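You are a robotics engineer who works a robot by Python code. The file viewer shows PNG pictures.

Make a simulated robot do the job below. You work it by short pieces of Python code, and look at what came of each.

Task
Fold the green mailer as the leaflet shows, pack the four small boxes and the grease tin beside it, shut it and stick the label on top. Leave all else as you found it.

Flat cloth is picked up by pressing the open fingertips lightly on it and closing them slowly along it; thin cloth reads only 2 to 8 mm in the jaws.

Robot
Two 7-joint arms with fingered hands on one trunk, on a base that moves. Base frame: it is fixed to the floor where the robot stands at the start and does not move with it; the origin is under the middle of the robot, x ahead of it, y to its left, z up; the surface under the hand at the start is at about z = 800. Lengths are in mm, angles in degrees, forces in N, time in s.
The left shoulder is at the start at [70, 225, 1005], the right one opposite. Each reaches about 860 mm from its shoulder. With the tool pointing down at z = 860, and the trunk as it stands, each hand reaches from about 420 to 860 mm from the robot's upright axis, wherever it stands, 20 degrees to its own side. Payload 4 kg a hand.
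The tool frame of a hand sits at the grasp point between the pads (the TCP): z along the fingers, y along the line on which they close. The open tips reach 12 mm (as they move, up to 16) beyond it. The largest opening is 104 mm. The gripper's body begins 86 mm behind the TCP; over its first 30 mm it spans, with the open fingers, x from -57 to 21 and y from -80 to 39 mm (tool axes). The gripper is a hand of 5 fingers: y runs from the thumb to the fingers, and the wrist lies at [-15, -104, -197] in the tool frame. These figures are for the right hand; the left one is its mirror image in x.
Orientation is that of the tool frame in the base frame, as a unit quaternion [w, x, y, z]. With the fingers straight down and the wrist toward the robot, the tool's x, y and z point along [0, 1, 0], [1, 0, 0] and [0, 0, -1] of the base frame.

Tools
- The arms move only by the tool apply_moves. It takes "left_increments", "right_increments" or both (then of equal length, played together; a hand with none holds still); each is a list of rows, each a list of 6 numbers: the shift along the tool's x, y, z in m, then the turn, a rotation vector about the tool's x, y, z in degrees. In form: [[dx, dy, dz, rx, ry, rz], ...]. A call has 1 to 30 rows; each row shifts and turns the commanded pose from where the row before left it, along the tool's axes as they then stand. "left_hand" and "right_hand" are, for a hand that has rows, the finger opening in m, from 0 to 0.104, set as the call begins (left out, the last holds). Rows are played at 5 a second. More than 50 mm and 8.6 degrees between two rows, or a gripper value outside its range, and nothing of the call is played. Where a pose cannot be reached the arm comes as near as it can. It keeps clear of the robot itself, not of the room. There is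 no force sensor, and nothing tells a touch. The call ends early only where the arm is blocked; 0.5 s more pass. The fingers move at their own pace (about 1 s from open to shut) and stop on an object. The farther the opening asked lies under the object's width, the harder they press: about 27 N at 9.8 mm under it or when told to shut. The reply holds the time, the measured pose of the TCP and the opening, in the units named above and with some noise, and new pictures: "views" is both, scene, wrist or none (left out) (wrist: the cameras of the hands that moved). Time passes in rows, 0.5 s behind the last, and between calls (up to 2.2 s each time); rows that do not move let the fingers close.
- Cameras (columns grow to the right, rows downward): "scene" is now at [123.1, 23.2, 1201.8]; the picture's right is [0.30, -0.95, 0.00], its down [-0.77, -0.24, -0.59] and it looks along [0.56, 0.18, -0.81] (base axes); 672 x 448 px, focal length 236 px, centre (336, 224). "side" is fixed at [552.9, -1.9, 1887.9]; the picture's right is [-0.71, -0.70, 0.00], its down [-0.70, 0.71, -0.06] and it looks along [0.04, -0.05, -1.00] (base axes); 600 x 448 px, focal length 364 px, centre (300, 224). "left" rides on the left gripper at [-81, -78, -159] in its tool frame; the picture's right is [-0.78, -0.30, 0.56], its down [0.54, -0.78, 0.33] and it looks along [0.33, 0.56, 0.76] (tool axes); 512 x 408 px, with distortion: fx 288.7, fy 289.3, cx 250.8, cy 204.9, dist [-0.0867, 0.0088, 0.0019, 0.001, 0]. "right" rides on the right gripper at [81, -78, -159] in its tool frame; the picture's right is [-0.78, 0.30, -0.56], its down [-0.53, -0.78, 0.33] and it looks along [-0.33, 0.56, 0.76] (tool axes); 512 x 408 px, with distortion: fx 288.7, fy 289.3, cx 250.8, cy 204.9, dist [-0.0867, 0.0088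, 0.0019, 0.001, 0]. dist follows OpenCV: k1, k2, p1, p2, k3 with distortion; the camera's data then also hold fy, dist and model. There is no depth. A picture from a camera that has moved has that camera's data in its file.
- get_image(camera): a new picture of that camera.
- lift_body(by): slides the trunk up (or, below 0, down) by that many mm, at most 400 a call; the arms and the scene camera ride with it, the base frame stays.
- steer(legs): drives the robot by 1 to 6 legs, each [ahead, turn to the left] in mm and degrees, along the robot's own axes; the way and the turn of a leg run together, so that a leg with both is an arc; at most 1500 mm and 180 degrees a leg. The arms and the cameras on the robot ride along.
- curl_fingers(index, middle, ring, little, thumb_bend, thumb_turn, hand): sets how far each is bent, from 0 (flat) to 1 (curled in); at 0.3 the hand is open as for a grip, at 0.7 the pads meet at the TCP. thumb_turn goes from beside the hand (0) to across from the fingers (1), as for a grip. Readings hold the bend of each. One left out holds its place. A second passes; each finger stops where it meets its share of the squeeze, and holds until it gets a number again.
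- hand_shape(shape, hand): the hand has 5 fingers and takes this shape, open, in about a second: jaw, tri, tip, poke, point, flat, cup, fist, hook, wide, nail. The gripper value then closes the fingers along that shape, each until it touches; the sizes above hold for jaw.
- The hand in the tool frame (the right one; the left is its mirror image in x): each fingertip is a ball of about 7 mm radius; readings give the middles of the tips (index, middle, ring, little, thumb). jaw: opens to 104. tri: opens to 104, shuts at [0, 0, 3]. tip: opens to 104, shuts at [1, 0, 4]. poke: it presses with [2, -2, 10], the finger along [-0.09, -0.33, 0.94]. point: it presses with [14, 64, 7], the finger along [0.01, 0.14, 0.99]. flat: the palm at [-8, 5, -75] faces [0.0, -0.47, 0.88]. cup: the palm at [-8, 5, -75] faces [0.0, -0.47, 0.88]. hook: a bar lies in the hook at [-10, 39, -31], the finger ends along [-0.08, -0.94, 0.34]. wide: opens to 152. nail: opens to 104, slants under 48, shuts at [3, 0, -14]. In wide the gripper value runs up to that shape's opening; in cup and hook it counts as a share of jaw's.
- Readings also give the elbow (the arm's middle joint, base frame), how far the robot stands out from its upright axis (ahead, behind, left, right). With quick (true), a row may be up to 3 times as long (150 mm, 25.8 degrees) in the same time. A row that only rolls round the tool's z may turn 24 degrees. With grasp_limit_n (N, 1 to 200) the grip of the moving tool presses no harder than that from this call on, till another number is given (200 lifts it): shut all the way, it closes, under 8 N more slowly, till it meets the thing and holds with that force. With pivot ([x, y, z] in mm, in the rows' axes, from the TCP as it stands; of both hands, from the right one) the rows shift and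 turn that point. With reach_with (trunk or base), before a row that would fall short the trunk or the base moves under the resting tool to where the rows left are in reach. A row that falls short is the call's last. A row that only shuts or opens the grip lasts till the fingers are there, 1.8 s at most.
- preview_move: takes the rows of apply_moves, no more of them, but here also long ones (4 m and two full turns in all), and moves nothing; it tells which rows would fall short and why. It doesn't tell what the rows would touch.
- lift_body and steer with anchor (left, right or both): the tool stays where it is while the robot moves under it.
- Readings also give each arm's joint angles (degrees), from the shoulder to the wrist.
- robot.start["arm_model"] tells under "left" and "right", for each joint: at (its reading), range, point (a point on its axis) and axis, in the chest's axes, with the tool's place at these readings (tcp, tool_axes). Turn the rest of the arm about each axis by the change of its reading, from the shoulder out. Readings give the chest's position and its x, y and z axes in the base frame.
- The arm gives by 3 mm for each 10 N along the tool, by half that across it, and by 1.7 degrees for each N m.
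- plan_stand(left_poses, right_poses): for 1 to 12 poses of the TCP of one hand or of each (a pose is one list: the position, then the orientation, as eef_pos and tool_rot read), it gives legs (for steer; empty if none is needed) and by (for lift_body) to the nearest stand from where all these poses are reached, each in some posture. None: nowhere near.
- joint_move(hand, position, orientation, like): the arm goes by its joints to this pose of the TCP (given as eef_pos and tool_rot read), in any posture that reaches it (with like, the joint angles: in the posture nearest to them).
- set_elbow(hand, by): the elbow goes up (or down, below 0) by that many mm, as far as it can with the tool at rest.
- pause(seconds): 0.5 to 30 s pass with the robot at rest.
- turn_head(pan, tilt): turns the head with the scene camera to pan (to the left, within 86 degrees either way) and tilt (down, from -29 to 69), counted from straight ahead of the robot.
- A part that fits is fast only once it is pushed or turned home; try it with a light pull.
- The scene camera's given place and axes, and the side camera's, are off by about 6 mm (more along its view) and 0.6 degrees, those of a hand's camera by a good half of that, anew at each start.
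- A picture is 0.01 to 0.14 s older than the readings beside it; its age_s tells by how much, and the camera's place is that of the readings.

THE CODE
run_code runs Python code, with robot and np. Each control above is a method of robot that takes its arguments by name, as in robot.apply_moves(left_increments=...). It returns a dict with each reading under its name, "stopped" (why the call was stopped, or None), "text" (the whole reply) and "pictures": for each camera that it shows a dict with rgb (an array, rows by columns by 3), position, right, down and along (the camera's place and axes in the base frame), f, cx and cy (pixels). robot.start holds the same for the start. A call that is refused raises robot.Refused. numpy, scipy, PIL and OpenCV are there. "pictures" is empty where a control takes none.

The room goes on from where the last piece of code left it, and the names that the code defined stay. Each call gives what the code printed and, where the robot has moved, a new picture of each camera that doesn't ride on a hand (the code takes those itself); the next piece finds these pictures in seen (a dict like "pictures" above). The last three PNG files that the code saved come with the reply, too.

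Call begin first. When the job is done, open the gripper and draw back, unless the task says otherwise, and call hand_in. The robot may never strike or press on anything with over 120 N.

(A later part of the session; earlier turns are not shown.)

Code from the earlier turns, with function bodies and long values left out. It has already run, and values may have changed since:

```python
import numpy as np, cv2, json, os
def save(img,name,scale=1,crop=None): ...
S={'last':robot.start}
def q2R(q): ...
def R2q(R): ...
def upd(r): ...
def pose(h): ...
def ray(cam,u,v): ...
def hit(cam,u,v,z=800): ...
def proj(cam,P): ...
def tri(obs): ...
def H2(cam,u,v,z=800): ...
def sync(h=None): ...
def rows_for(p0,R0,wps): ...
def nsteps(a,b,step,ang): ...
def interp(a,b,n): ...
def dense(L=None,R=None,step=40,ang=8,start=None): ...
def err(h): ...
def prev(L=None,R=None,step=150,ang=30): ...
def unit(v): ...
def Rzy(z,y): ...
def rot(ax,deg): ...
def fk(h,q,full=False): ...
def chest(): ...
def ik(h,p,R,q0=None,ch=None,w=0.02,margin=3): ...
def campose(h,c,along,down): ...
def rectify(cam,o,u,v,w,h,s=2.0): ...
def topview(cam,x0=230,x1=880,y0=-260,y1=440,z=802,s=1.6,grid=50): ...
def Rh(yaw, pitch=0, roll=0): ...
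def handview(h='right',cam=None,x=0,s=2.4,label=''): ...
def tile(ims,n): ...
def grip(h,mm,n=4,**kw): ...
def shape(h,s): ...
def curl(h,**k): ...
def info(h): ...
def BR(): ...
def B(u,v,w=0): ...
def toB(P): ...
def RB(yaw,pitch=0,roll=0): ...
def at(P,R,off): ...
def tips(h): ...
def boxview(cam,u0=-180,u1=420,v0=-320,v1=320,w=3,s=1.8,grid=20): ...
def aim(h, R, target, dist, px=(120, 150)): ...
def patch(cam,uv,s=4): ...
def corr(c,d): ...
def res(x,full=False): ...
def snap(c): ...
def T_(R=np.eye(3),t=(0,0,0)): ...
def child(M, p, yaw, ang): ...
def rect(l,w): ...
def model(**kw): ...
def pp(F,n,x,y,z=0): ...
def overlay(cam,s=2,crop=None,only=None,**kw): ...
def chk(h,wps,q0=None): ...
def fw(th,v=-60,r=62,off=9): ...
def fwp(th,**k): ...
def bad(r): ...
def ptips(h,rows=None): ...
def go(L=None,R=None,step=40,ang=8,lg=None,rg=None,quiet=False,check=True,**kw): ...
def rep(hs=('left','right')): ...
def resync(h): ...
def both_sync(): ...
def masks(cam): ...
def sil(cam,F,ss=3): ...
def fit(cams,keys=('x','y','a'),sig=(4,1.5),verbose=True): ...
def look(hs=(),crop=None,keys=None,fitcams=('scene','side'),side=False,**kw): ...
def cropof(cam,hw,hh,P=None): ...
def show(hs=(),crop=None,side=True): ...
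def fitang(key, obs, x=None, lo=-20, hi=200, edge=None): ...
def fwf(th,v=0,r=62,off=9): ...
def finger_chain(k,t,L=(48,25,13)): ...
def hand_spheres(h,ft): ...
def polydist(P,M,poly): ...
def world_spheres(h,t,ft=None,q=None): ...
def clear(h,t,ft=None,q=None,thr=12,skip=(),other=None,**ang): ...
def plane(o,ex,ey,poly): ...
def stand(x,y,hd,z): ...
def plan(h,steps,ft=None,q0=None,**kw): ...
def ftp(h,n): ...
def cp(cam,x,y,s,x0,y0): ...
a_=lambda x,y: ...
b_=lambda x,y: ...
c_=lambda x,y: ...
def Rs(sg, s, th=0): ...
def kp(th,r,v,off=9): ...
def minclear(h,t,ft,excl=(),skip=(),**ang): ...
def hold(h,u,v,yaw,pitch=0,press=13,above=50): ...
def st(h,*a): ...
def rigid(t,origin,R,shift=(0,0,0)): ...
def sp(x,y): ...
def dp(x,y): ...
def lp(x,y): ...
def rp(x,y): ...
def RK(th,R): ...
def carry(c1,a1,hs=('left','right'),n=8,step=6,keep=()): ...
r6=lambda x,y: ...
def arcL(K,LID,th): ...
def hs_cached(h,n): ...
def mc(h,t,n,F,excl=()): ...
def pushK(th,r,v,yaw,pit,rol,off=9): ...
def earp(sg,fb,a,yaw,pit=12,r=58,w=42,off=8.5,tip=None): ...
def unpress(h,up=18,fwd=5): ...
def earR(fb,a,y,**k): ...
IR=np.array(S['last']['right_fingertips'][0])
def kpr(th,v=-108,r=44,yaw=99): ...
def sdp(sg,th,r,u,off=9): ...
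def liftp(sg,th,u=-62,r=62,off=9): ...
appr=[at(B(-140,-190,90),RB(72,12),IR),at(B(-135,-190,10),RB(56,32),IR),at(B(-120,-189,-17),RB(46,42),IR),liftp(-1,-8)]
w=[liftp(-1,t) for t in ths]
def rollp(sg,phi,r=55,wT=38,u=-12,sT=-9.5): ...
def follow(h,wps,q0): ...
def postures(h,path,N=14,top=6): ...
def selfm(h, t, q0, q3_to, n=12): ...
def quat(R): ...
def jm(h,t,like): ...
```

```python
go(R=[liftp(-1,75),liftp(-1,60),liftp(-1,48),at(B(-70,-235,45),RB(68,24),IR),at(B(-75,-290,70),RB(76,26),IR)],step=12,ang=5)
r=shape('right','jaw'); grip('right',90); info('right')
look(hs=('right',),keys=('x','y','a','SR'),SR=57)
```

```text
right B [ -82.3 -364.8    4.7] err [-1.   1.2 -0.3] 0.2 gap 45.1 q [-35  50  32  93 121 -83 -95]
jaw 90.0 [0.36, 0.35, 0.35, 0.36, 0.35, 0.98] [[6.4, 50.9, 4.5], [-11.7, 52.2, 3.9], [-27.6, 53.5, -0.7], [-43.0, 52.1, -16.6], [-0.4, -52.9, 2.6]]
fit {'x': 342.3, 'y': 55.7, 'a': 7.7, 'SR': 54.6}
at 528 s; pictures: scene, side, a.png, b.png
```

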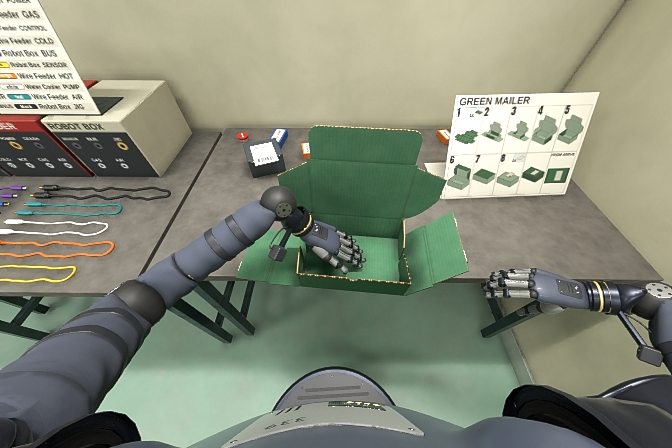

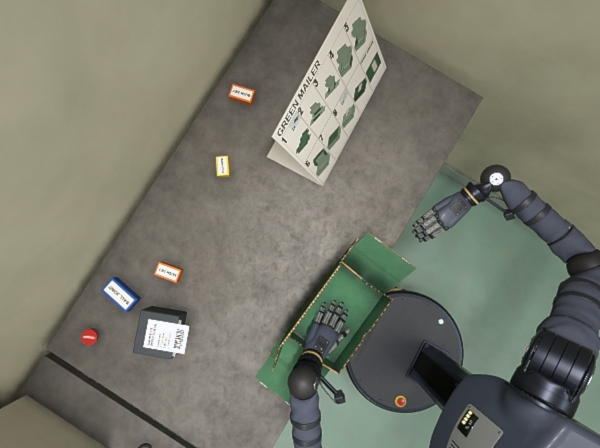

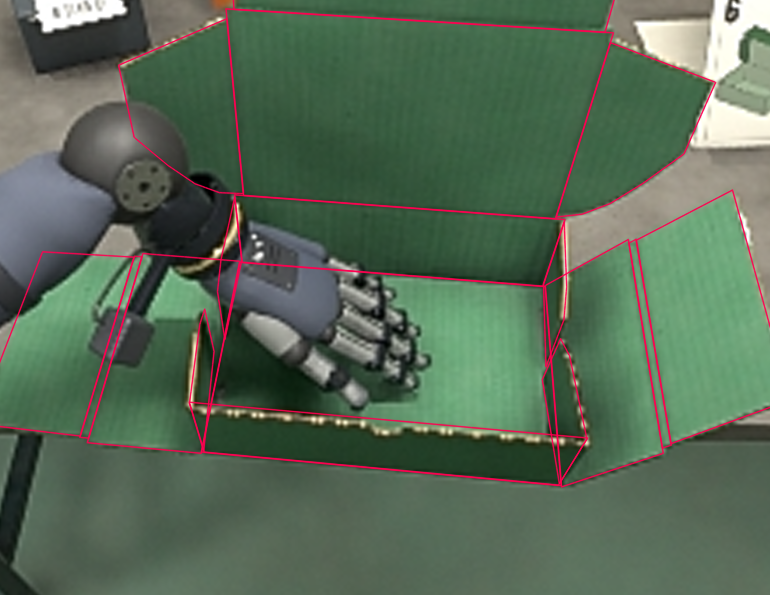

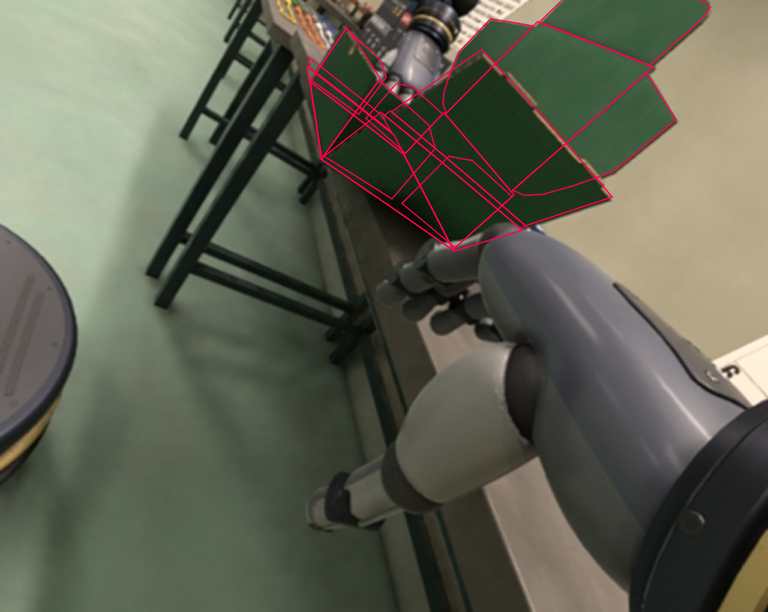

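```python
grip('right',70); info('right'); J70=np.array(S['last']['right_fingertips'])
def jawp(sg,F,T,u=-12):
    F=np.array(F,float);T=np.array(T,float);D=F-T; pit=np.degrees(np.arctan2(D[1],D[0])); M=(F+T)/2
    R=RB(-sg*90,pit); return (B(u,sg*(127-M[0]),M[1])-R[:,2]*3.5,R)
def ph1(sg,th,r=135,D=(45,71.5)):
    t=np.radians(th); F=np.array([-r*np.cos(t)-8.2*np.sin(t),1+r*np.sin(t)-8.2*np.cos(t)]); return jawp(sg,F,F-np.array(D))
def Fphi(phi,r=55):
    f=np.radians(phi); H=np.array([6.5*np.sin(f/2),84+6.5*np.cos(f/2)])
    return H+r*np.array([np.sin(f),np.cos(f)])+8.2*np.array([-np.cos(f),np.sin(f)])
def ph2(sg,phi,gap,r=55,sT=-10.5):
    F=Fphi(phi,r); d=gap+14; dw=np.sqrt(max(d*d-(F[0]-sT)**2,0)); return jawp(sg,F,(sT,F[1]-dw))
ap=[at(B(-70,-300,125),RB(84,45),J70[1]),ph1(-1,42,r=150)]
p1=[ph1(-1,t) for t in (48,60,75,90)]+[jawp(-1,Fphi(22),Fphi(22)-np.array([45,71.5]))]
p2=[ph2(-1,p,70) for p in (45,58,70,82,92)]
A=[{}]*2+[{'SR':t} for t in (54,60,75,90)]+[{'SR':90,'PR':p/2,'IR':p/2} for p in (22,45,58,70,82,92)]
plan('right',list(zip(ap+p1+p2,A)),ft=J70,other=world_spheres('left',pose('left')),thr=10)
_=prev(R=ap+p1+p2)
```

```text
jaw 70.6 [0.43, 0.43, 0.43, 0.43, 0.44, 0.99] [[5.8, 40.9, 3.7], [-11.1, 41.9, 4.0], [-26.6, 43.5, -0.3], [-41.9, 44.4, -12.9], [0.1, -43.2, 2.6]]
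[ -84 -331   98] [-31  49  35  95 138 -93 -91]  
[ -12 -269   61] [  -2   41   13   76  134 -101  -93]  
[ -12 -249   62] [ -3  39  12  80 134 -98 -92]  
[ -12 -227   80] [ -4  39  12  86 134 -94 -89]  IR:ringM-1,ringT-1,middleT+0
[ -12 -195   95] [ -4  38  11  92 132 -89 -85]  IR:middleT+0,indexT+1,ringT+1
[ -12 -161  102] [ -3  36   9  97 130 -84 -83]  IR:middleT-1,indexT+0,ringT+2
[ -12 -138  111] [ -2  34   7 100 128 -81 -81]  IR:middleT-1,indexT+0,ringT+3
[ -12 -117  101] [ -2  33   4 101 126 -79 -81]  SR:thumbT+3 IR:middleT-1,indexT-1,ringT+4
[ -12 -112   97] [ -1  37   2 105 119 -76 -76]  SR:thumbT+3 IR:middleT-1,indexT-1,ringT+4
[ -12 -108   91] [  1  39  -1 108 114 -74 -71]  SR:thumbT+3 IR:indexT-1,middleT-1,ringT+4
[ -12 -106   83] [  2  41  -3 110 109 -72 -67]  SR:thumbT+3 IR:indexT-1,middleT-1,ringT+4
[ -12 -104   75] [  3  42  -5 111 106 -72 -66]  SR:thumbT+3 IR:indexT-1,middleT-1,ringT+4
every row is in reach
right fingertips at the last pose, as now bent (base frame): [[333.0, -13.0, 894.0], [350.0, -11.0, 894.0], [366.0, -10.0, 898.0], [382.0, -14.0, 909.0], [349.0, -83.0, 849.0]]
at 529 s; pictures: scene, side
```

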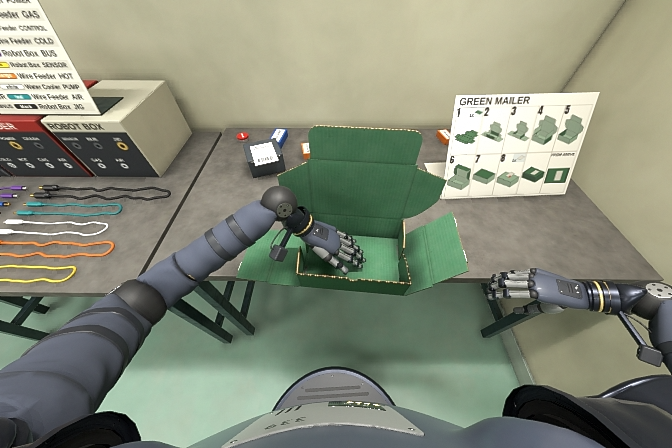

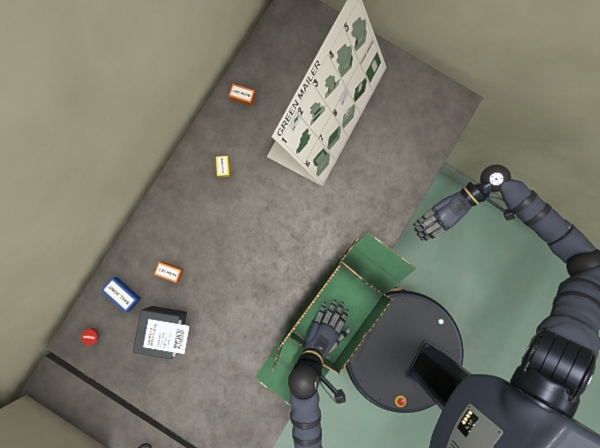

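```python
go(R=ap,step=25)
go(R=p1,step=8,ang=4)
st('right'); st('left')
look(hs=('right',),SR=90,PR=11,IR=11)
```

```text
right B [ -12.8 -268.3   63.3] err [-0.8  1.1  1.9] 0.2 gap 70.9 q [ -3  44   9  76 139 -98 -96]
right B [ -13.4 -137.7  109.6] err [-1.4  0.6 -1. ] 0.2 gap 68.6 q [ -3  39   3 100 133 -77 -84]
[-1.4  0.6 -1. ] 0.2 [[-18.8, -112.3, 143.4], [-13.6, -158.5, 71.7]] [0.1, -43.2, 2.6]
[ 0.6 -2.9  6.8] 2.9 [[-20.0, -18.4, 12.7], [-48.1, 18.1, 38.7]] [-39.6, 57.1, -46.9]
at 536 s; pictures: scene, side, a.png, b.png
```

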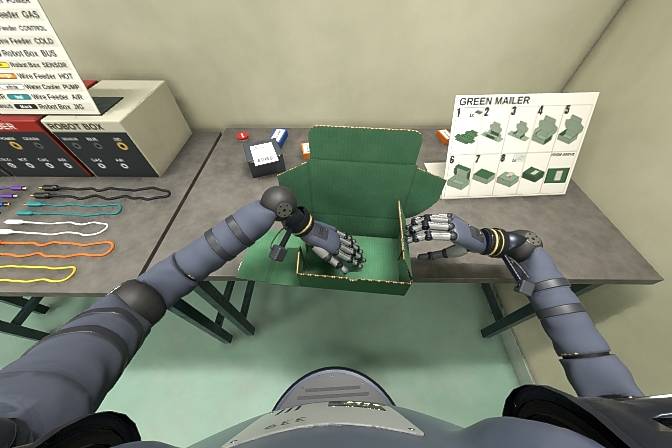

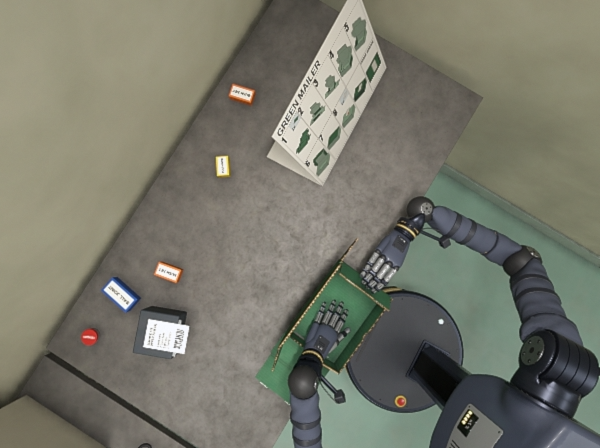

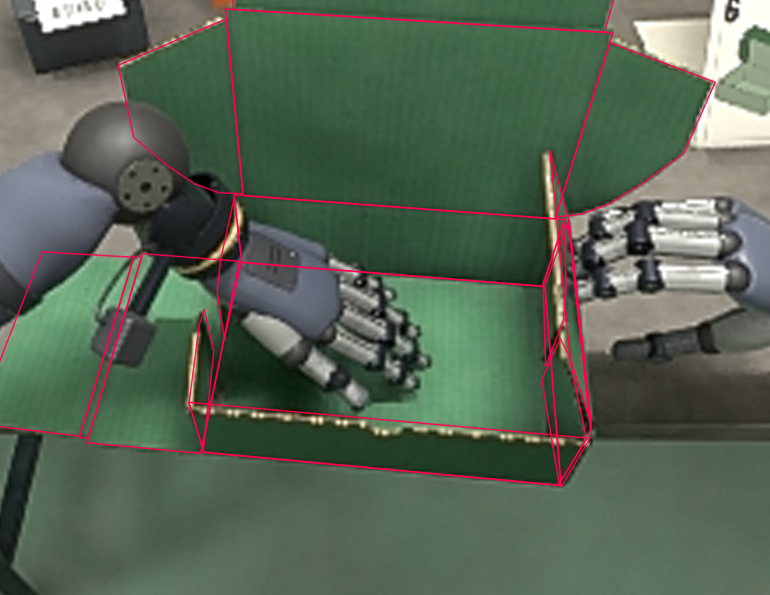

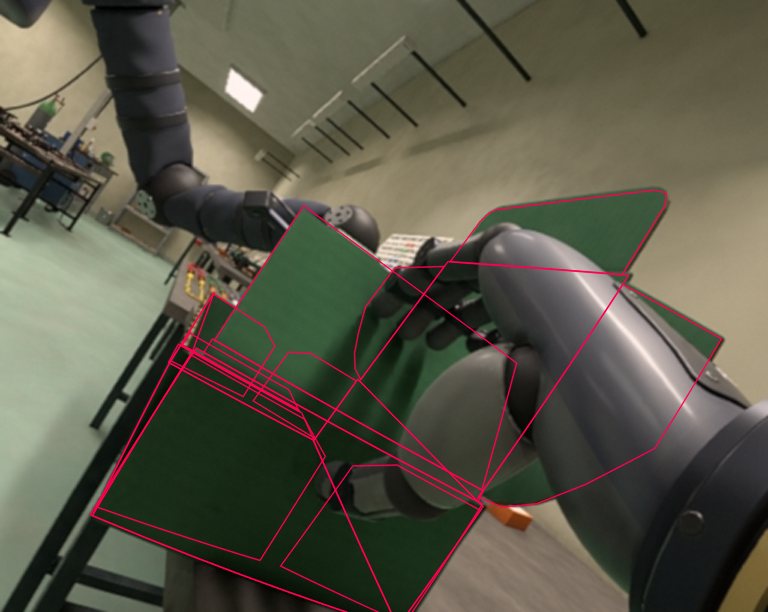

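```python
go(R=p2,step=6,ang=3)
st('right'); st('left'); info('right')
look(hs=('right',),SR=90,PR=46,IR=46)
```

```text
right B [ -11.7 -103.4   75.8] err [0.3 0.8 1. ] 0.4 gap 68.7 q [  4  48 -10 111 112 -66 -68]
[0.3 0.8 1. ] 0.4 [[-17.7, -66.8, 96.1], [-11.7, -138.1, 50.0]] [0.1, -43.2, 2.6]
[ 0.5 -2.8  7. ] 2.9 [[-20.1, -18.3, 12.9], [-48.2, 18.2, 38.9]] [-39.6, 57.1, -46.9]
jaw 68.7 [0.44, 0.43, 0.43, 0.43, 0.43, 0.99] [[6.0, 41.7, 3.0], [-11.5, 41.3, 4.0], [-26.6, 43.5, -0.3], [-41.9, 44.4, -12.9], [0.1, -43.2, 2.6]]
at 540 s; pictures: scene, side, a.png, b.png
```

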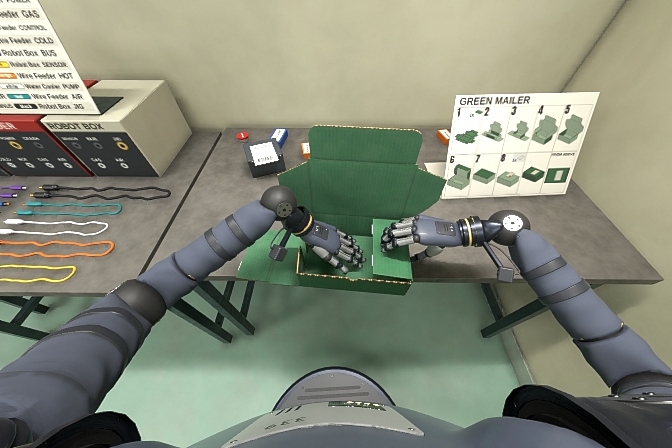

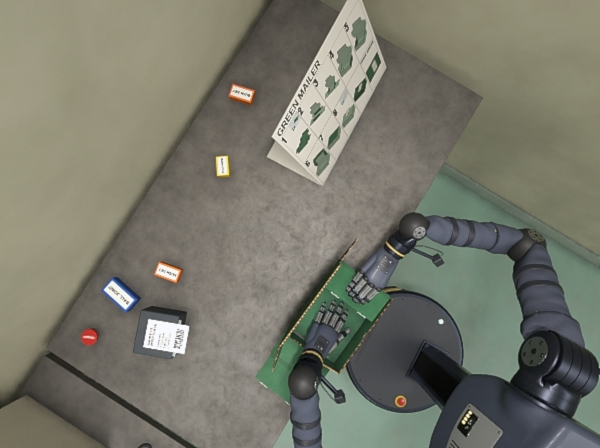

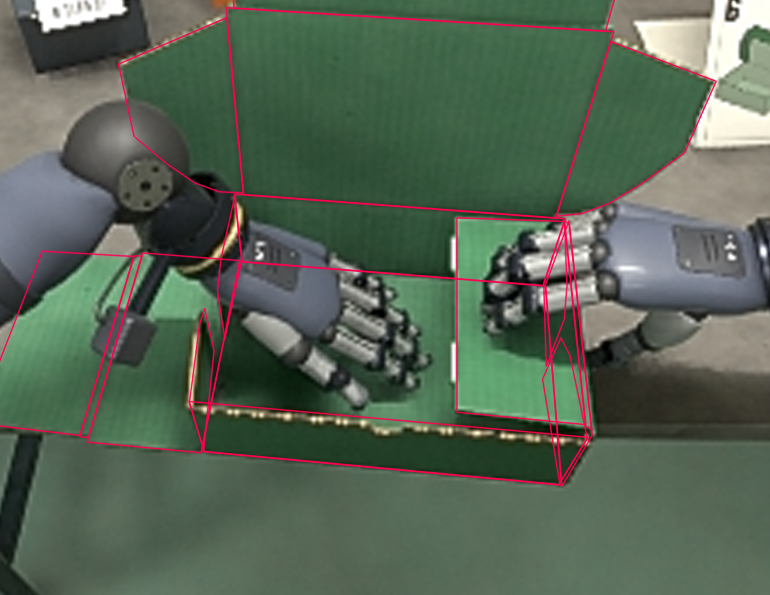

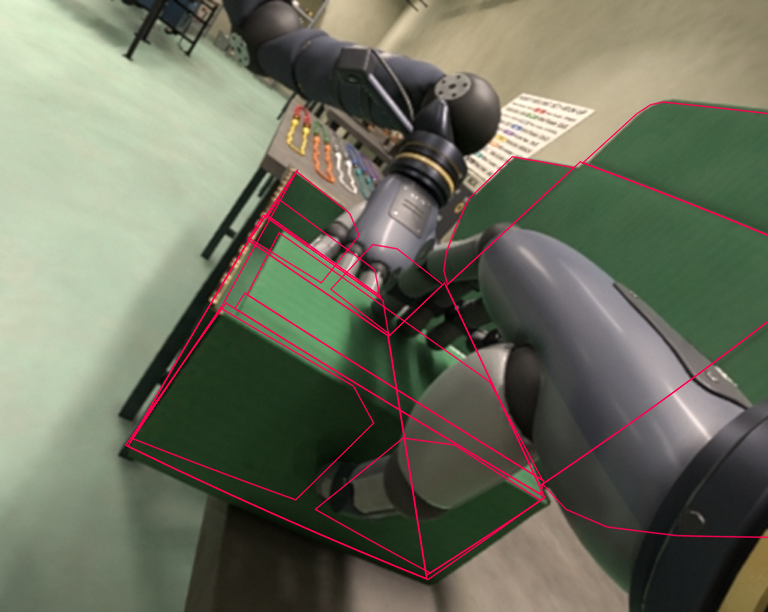

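```python
def rollstep(h,phi,wT,r=55,sT=-10,n=2,u=-12,ds=0):
    sg=-1 if h=='right' else 1
    F=Fphi(phi,r)+np.array([ds,0]); T=np.array([sT,wT]); gap=max(np.linalg.norm(F-T)-14.5,0)
    k=h[0].upper(); t=jawp(sg,F,T,u)
    go(**{k:t,k.lower()+'g':gap},step=5,ang=3,quiet=True)
    tp=toB(tips(h)); print(phi,'gap',round(gap,1),S['last'][h+'_finger_gap'],'F',F.round(1),'idx',(127-sg*tp[0,1]).round(1),tp[0,2].round(1),'mid',(127-sg*tp[1,1]).round(1),tp[1,2].round(1),'th',(127-sg*tp[4,1]).round(1),tp[4,2].round(1),(err(h)[0]@BR()).round(1),err(h)[1])
import dis
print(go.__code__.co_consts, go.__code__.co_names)
```

```text
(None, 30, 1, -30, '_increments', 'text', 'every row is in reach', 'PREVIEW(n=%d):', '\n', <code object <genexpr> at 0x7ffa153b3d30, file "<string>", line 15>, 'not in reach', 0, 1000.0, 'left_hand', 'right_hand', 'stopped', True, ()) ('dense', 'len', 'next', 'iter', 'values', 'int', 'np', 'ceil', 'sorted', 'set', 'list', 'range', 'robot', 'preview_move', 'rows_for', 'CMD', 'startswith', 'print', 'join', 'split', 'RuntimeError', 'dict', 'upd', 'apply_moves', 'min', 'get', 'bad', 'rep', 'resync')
at 540 s; pictures: none, as the robot has not moved
```

```python
for phi,wT in ((104,48),(115,46),(126,43),(135,41),(143,39),(151,37)):
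    rollstep('right',phi,wT)
st('left'); info('right')
look(hs=('right','left'),SR=90,PR=75,IR=76)
```

```text
104 gap 64.0 64.1 F [60.5 82.7] idx 60.1 81.9 mid 60.2 81.6 th -11.0 48.3 [ 0.  -0.1 -0.2] 0.2
115 gap 58.9 56.4 F [58.8 71.7] idx 55.6 70.8 mid 56.6 71.6 th -10.2 47.8 [-0.5 -1.9  0.5] 0.3
126 gap 53.1 49.5 F [55.1 61.3] idx 52.2 60.7 mid 53.4 61.8 th -9.9 44.9 [ 0.6 -1.1  0.8] 0.4
135 gap 47.4 45.6 F [50.7 53.4] idx 50.3 55.0 mid 51.8 55.1 th -8.2 43.7 [-0.1  0.5  2.3] 0.3
143 gap 41.9 39.5 F [45.8 47.1] idx 43.1 48.5 mid 42.9 47.7 th -9.7 41.3 [-0.3 -2.3  1.3] 0.2
151 gap 35.8 34.1 F [40.1 41.5] idx 38.2 42.3 mid 38.2 43.8 th -8.6 39.8 [ 0.5 -0.3  1.6] 0.3
[ 0.5 -2.9  6.7] 3.0 [[-20.1, -18.4, 12.8], [-48.2, 18.2, 38.7]] [-39.6, 57.1, -46.9]
jaw 34.1 [0.58, 0.57, 0.58, 0.6, 0.57, 1.0] [[5.6, 23.5, 4.1], [-11.1, 23.7, 2.6], [-27.2, 23.8, -0.3], [-41.8, 22.0, -12.2], [-0.4, -23.3, 2.5]]
at 546 s; pictures: scene, side, a.png, b.png
```

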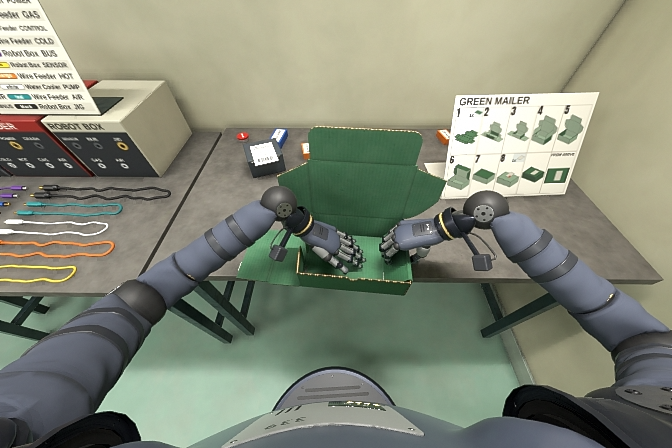

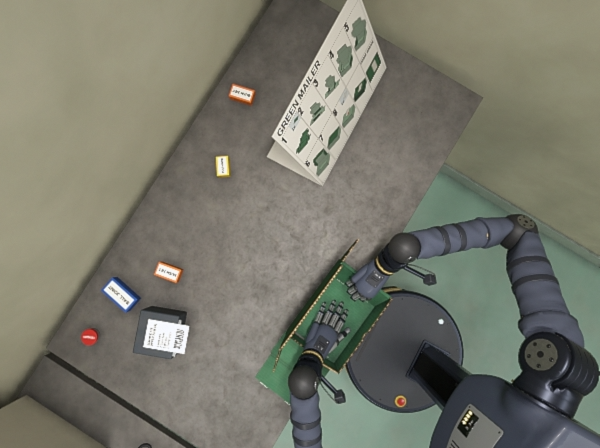

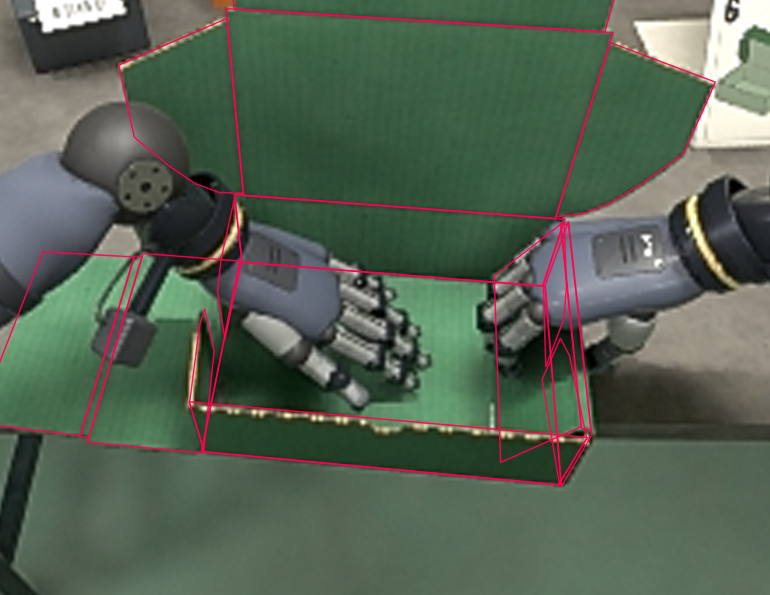

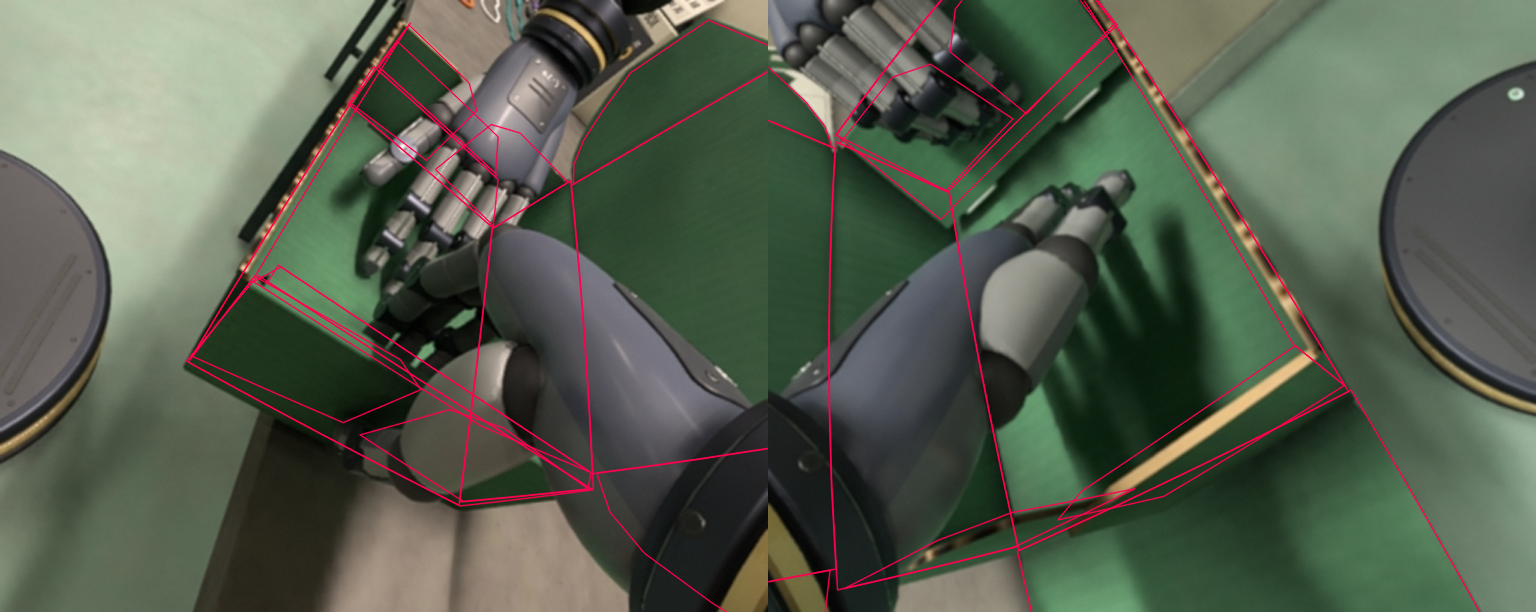

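```python
for phi,wT in ((158,35),(165,33),(171,32)):
    rollstep('right',phi,wT,sT=-9.5)
info('right')
cl=snap('left'); save(cl['rgb'],'c.png',5,(20,0,260,190))
```

```text
158 gap 29.6 30.3 F [34.6 37.3] idx 30.2 39.0 mid 31.4 39.6 th -10.2 38.8 [ 0.4 -2.4  1.5] 0.5
165 gap 23.6 27.1 F [28.6 33.8] idx 26.3 36.3 mid 27.4 36.1 th -8.7 37.1 [ 1.  -1.3  1.9] 0.2
171 gap 18.2 22.2 F [23.2 31.5] idx 24.2 34.7 mid 23.0 34.3 th -8.9 36.2 [0.7 0.3 3.1] 0.3
jaw 22.2 [0.63, 0.63, 0.63, 0.65, 0.62, 1.0] [[6.5, 17.0, 3.3], [-10.8, 15.9, 3.8], [-27.9, 16.6, 0.1], [-41.6, 16.0, -11.3], [0.3, -16.1, 2.3]]
at 548 s; pictures: scene, side, c.png
```

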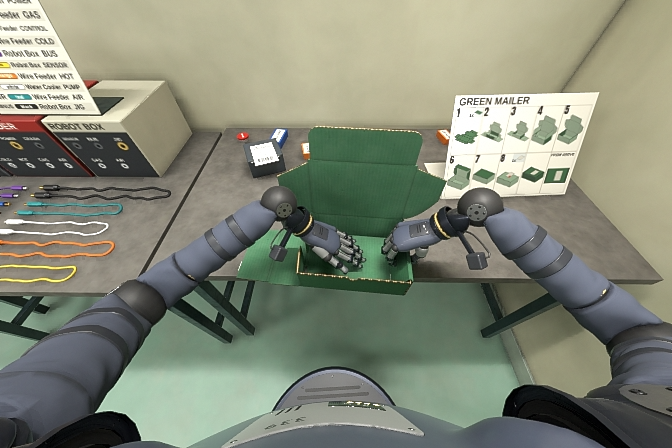

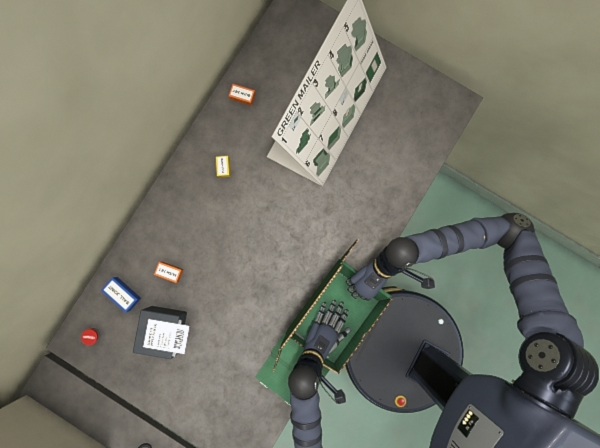

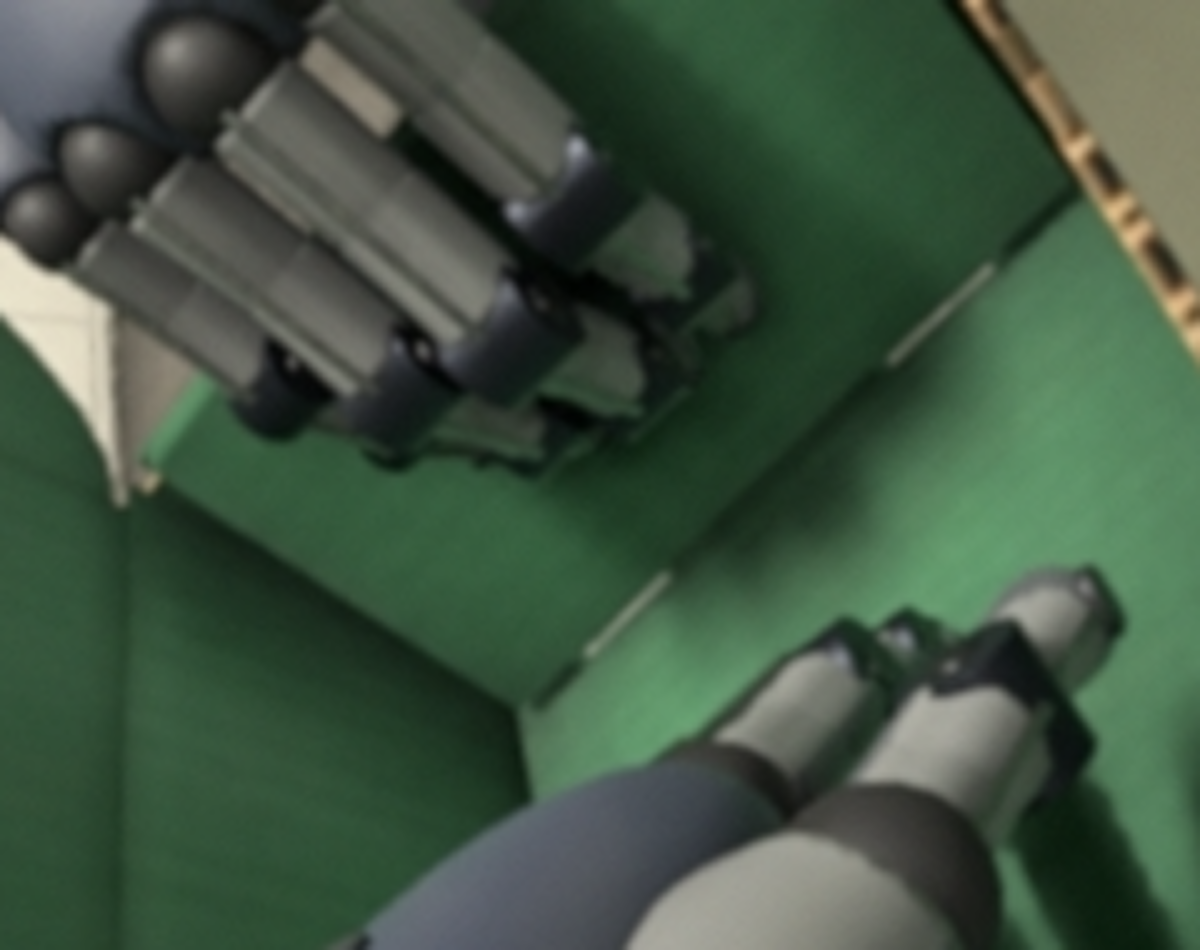

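```python
rollstep('right',176,31,sT=-9)
rollstep('right',180,30,sT=-8.5)
grip('right',8.0,3); info('right')
cl=snap('left'); save(cl['rgb'],'c.png',5,(20,0,260,190))
```

```text
176 gap 13.0 20.9 F [18.5 29.9] idx 24.0 34.6 mid 23.9 34.8 th -9.1 36.5 [1.  2.2 4.4] 0.8
180 gap 8.7 20.1 F [14.7 29. ] idx 23.4 35.2 mid 23.6 34.6 th -9.2 36.6 [0.6 3.7 5.4] 0.9
jaw 20.1 [0.63, 0.63, 0.64, 0.66, 0.62, 1.0] [[4.6, 16.6, 2.7], [-11.2, 17.7, 3.0], [-27.7, 15.8, -0.3], [-43.0, 13.6, -12.3], [0.3, -16.1, 2.3]]
at 550 s; pictures: scene, side, c.png
```

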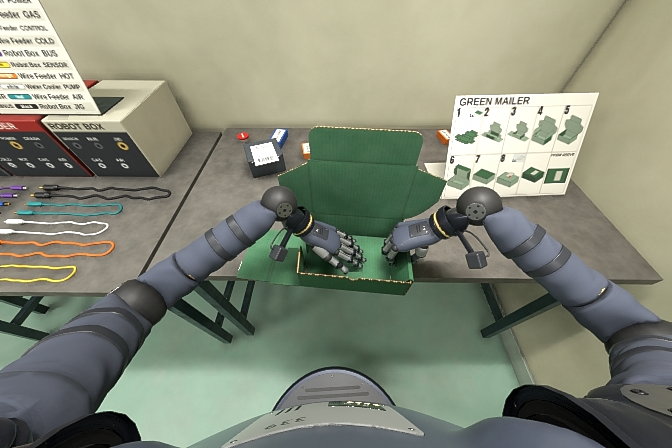

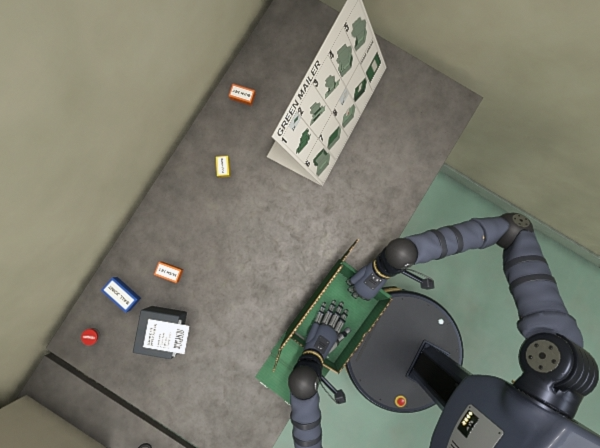

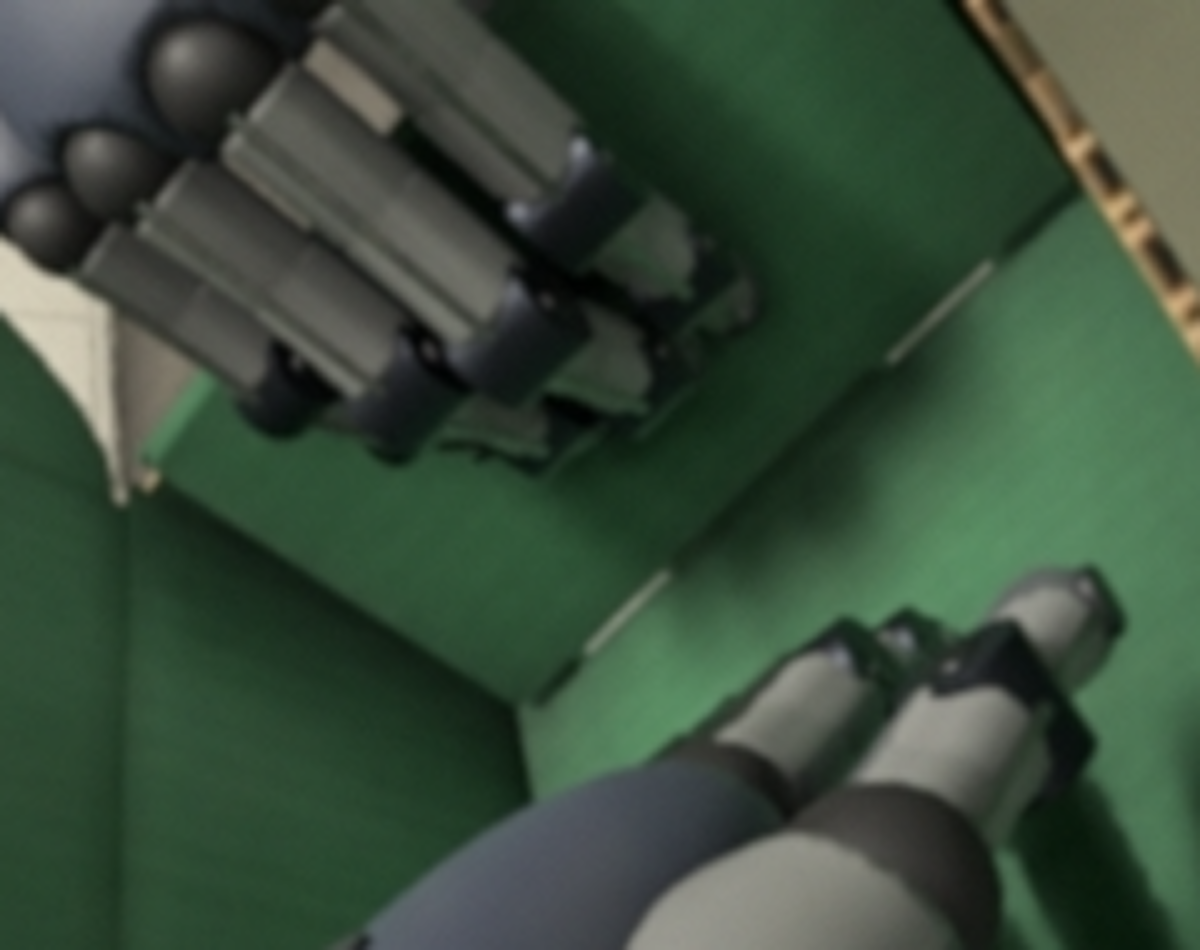

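```python
def tipinfo(h):
    sg=-1 if h=='right' else 1; tp=toB(tips(h)); print(S['last'][h+'_finger_gap'],'idx',(127-sg*tp[0,1]).round(1),tp[0,2].round(1),'mid',(127-sg*tp[1,1]).round(1),tp[1,2].round(1),'th',(127-sg*tp[4,1]).round(1),tp[4,2].round(1),(err(h)[0]@BR()).round(1),err(h)[1])
def jawc(sg,s,w,pit,u=-12):
    R=RB(-sg*90,pit); return (B(u,sg*(127-s),w)-R[:,2]*3.5,R)
go(R=jawc(-1,6,35.5,-2),step=2,ang=2,quiet=True); tipinfo('right')
go(R=jawc(-1,5.5,37,4),step=2,ang=2,quiet=True); tipinfo('right')
cl=snap('left'); save(cl['rgb'],'c.png',5,(20,0,260,190))
```

```text
19.2 idx 22.3 34.3 mid 22.9 35.1 th -8.7 36.9 [ 0.9  0.4 -0.3] 0.5
16.7 idx 18.6 38.1 mid 20.0 40.1 th -7.6 37.4 [-0.1 -0.4 -0.5] 0.5
at 553 s; pictures: scene, side, c.png
```

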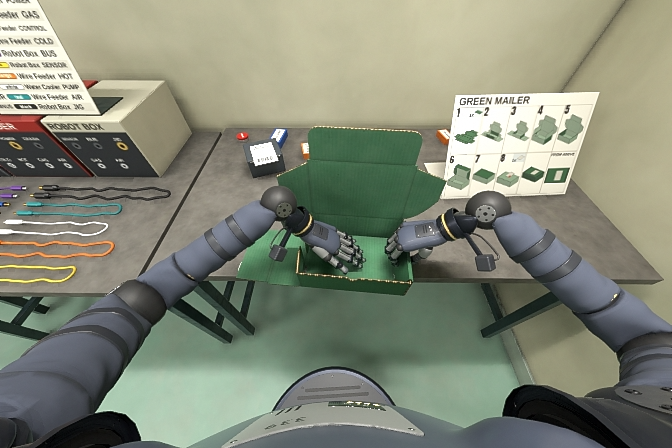

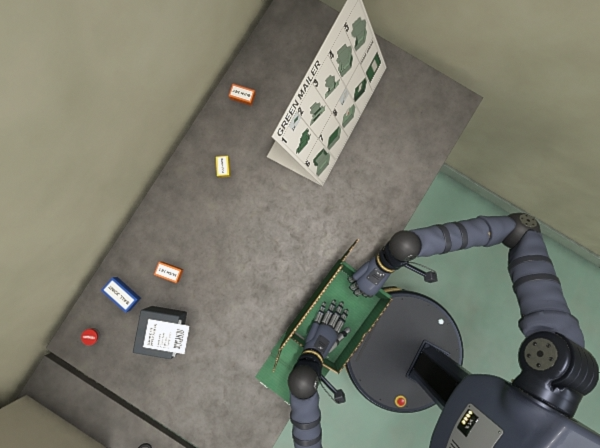

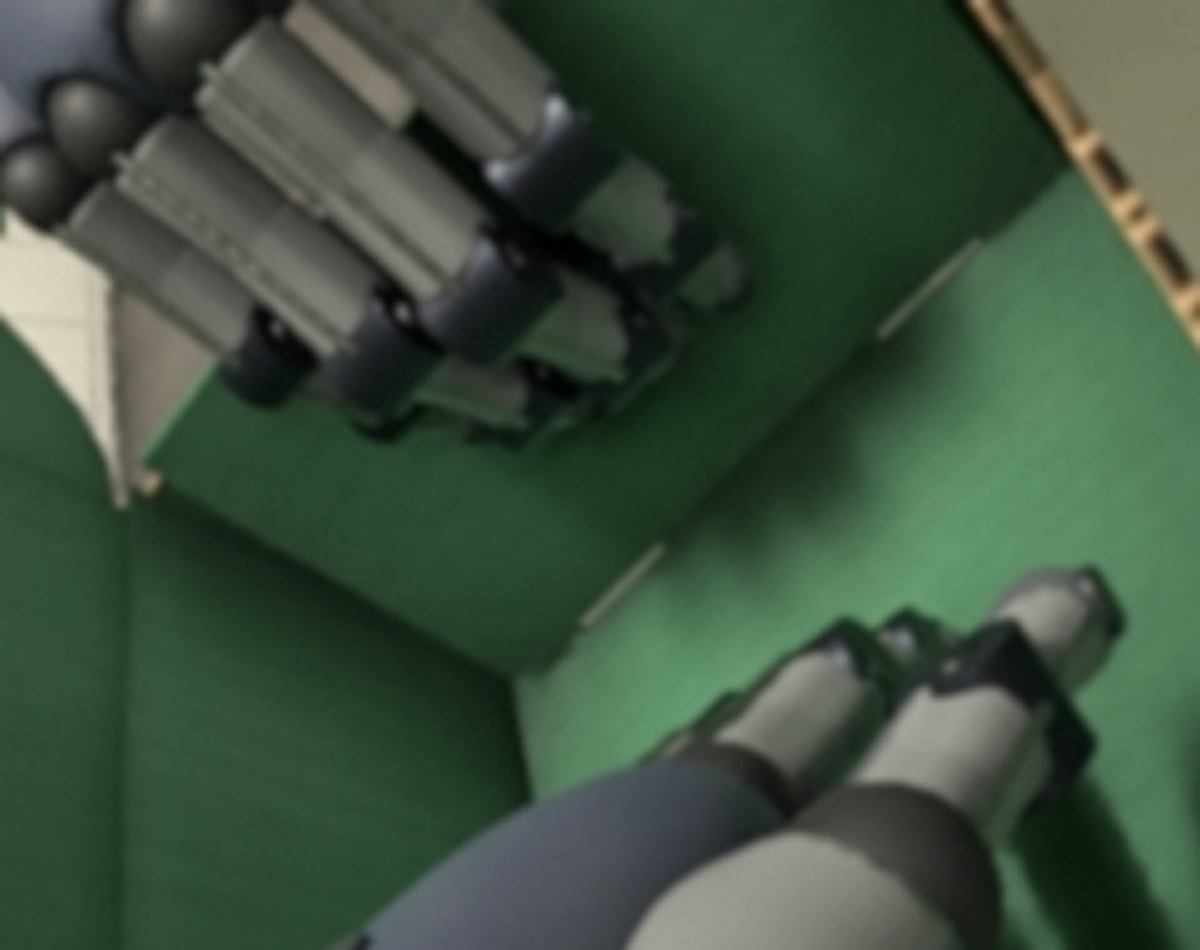

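```python
go(R=jawc(-1,4,37.5,7),rg=3,step=2,ang=2,quiet=True); grip('right',3,3); tipinfo('right'); info('right')
cl=snap('left'); save(cl['rgb'],'c.png',5,(20,0,260,190))
```

```text
9.5 idx 10.9 38.3 mid 11.8 38.8 th -7.5 37.1 [-0.8 -1.8 -1.2] 0.3
jaw 9.5 [0.7, 0.69, 0.69, 0.69, 0.67, 1.0] [[6.0, 8.9, 2.6], [-10.0, 9.8, 2.2], [-26.7, 10.7, -1.5], [-42.5, 11.7, -12.8], [0.2, -9.5, 1.6]]
at 555 s; pictures: scene, side, c.png
```

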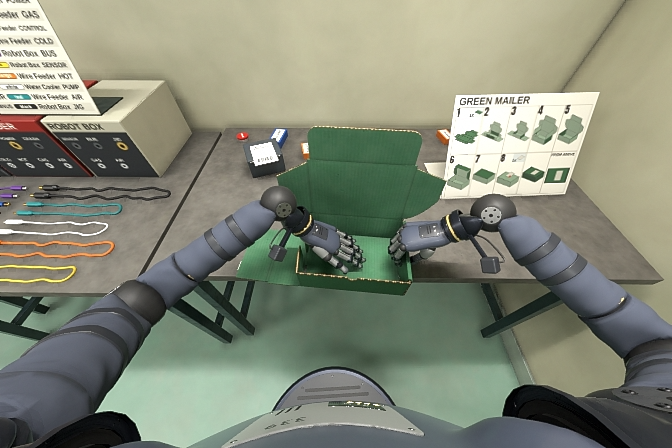

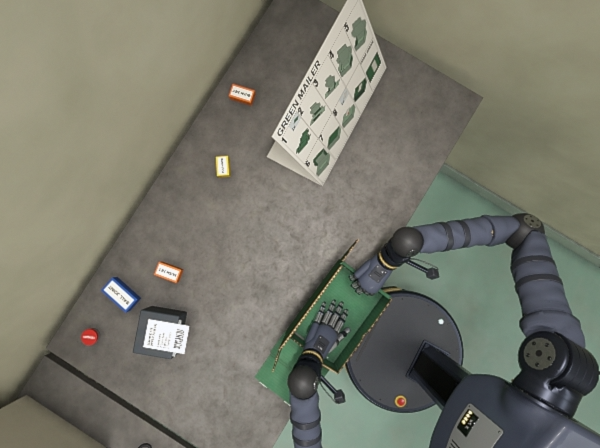

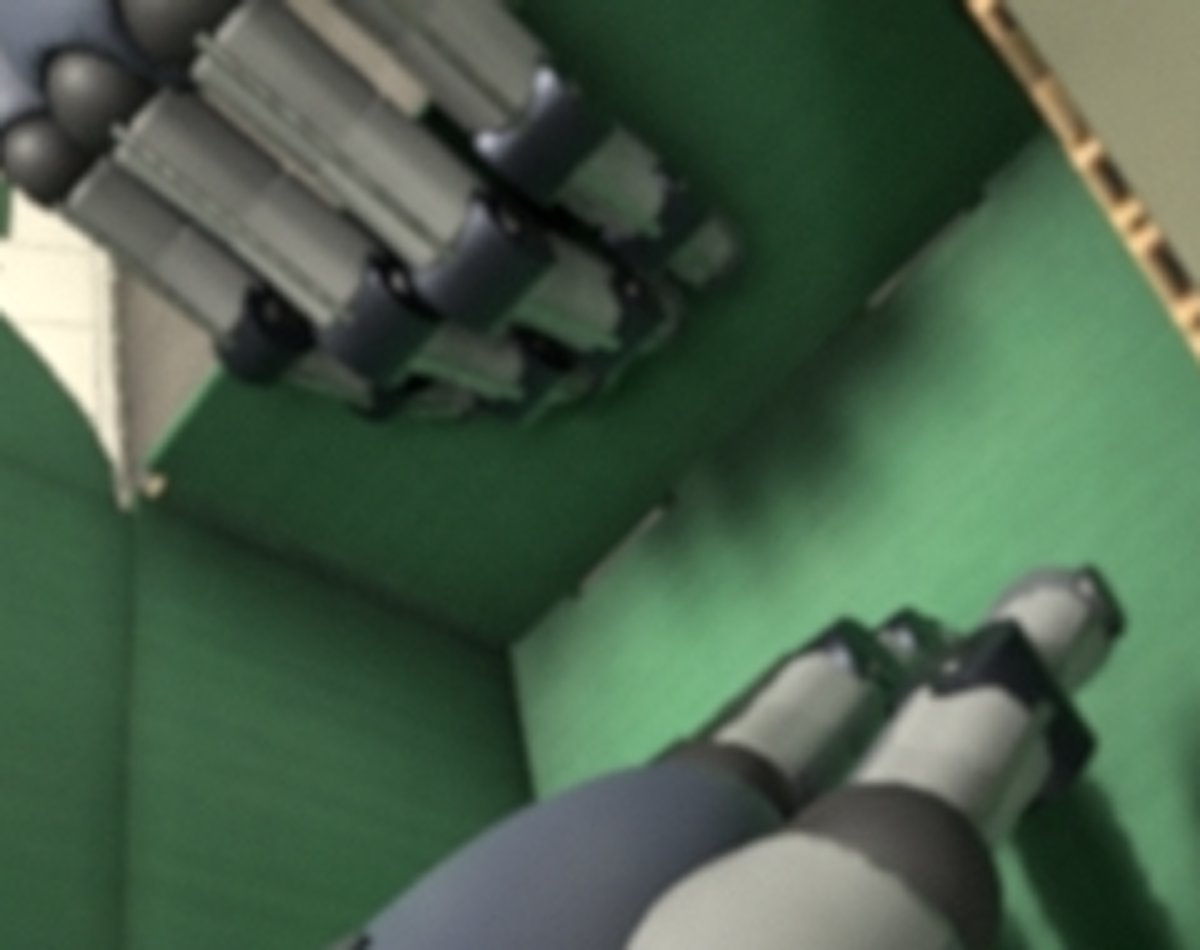

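```python
go(R=jawc(-1,2.5,35,-4),step=2,ang=2,quiet=True); tipinfo('right')
c1=snap('left')
grip('right',16,3); tipinfo('right')
grip('right',30,3); tipinfo('right')
c2=snap('left')
from PIL import Image
a=[np.array(Image.fromarray(c['rgb'][0:170,20:250]).resize((920,680),Image.BICUBIC)) for c in (c1,c2)]
Image.fromarray(np.hstack(a)).save('c.png')
```

```text
7.9 idx 12.0 35.7 mid 13.2 36.1 th -7.3 36.8 [0.3 0.6 0.4] 0.5
15.7 idx 17.1 35.9 mid 17.1 36.1 th -12.3 37.5 [0.7 0.7 1. ] 0.3
31.1 idx 25.7 33.0 mid 25.2 36.3 th -19.7 38.2 [0.7 0.5 1. ] 0.3
at 559 s; pictures: scene, side, c.png
```

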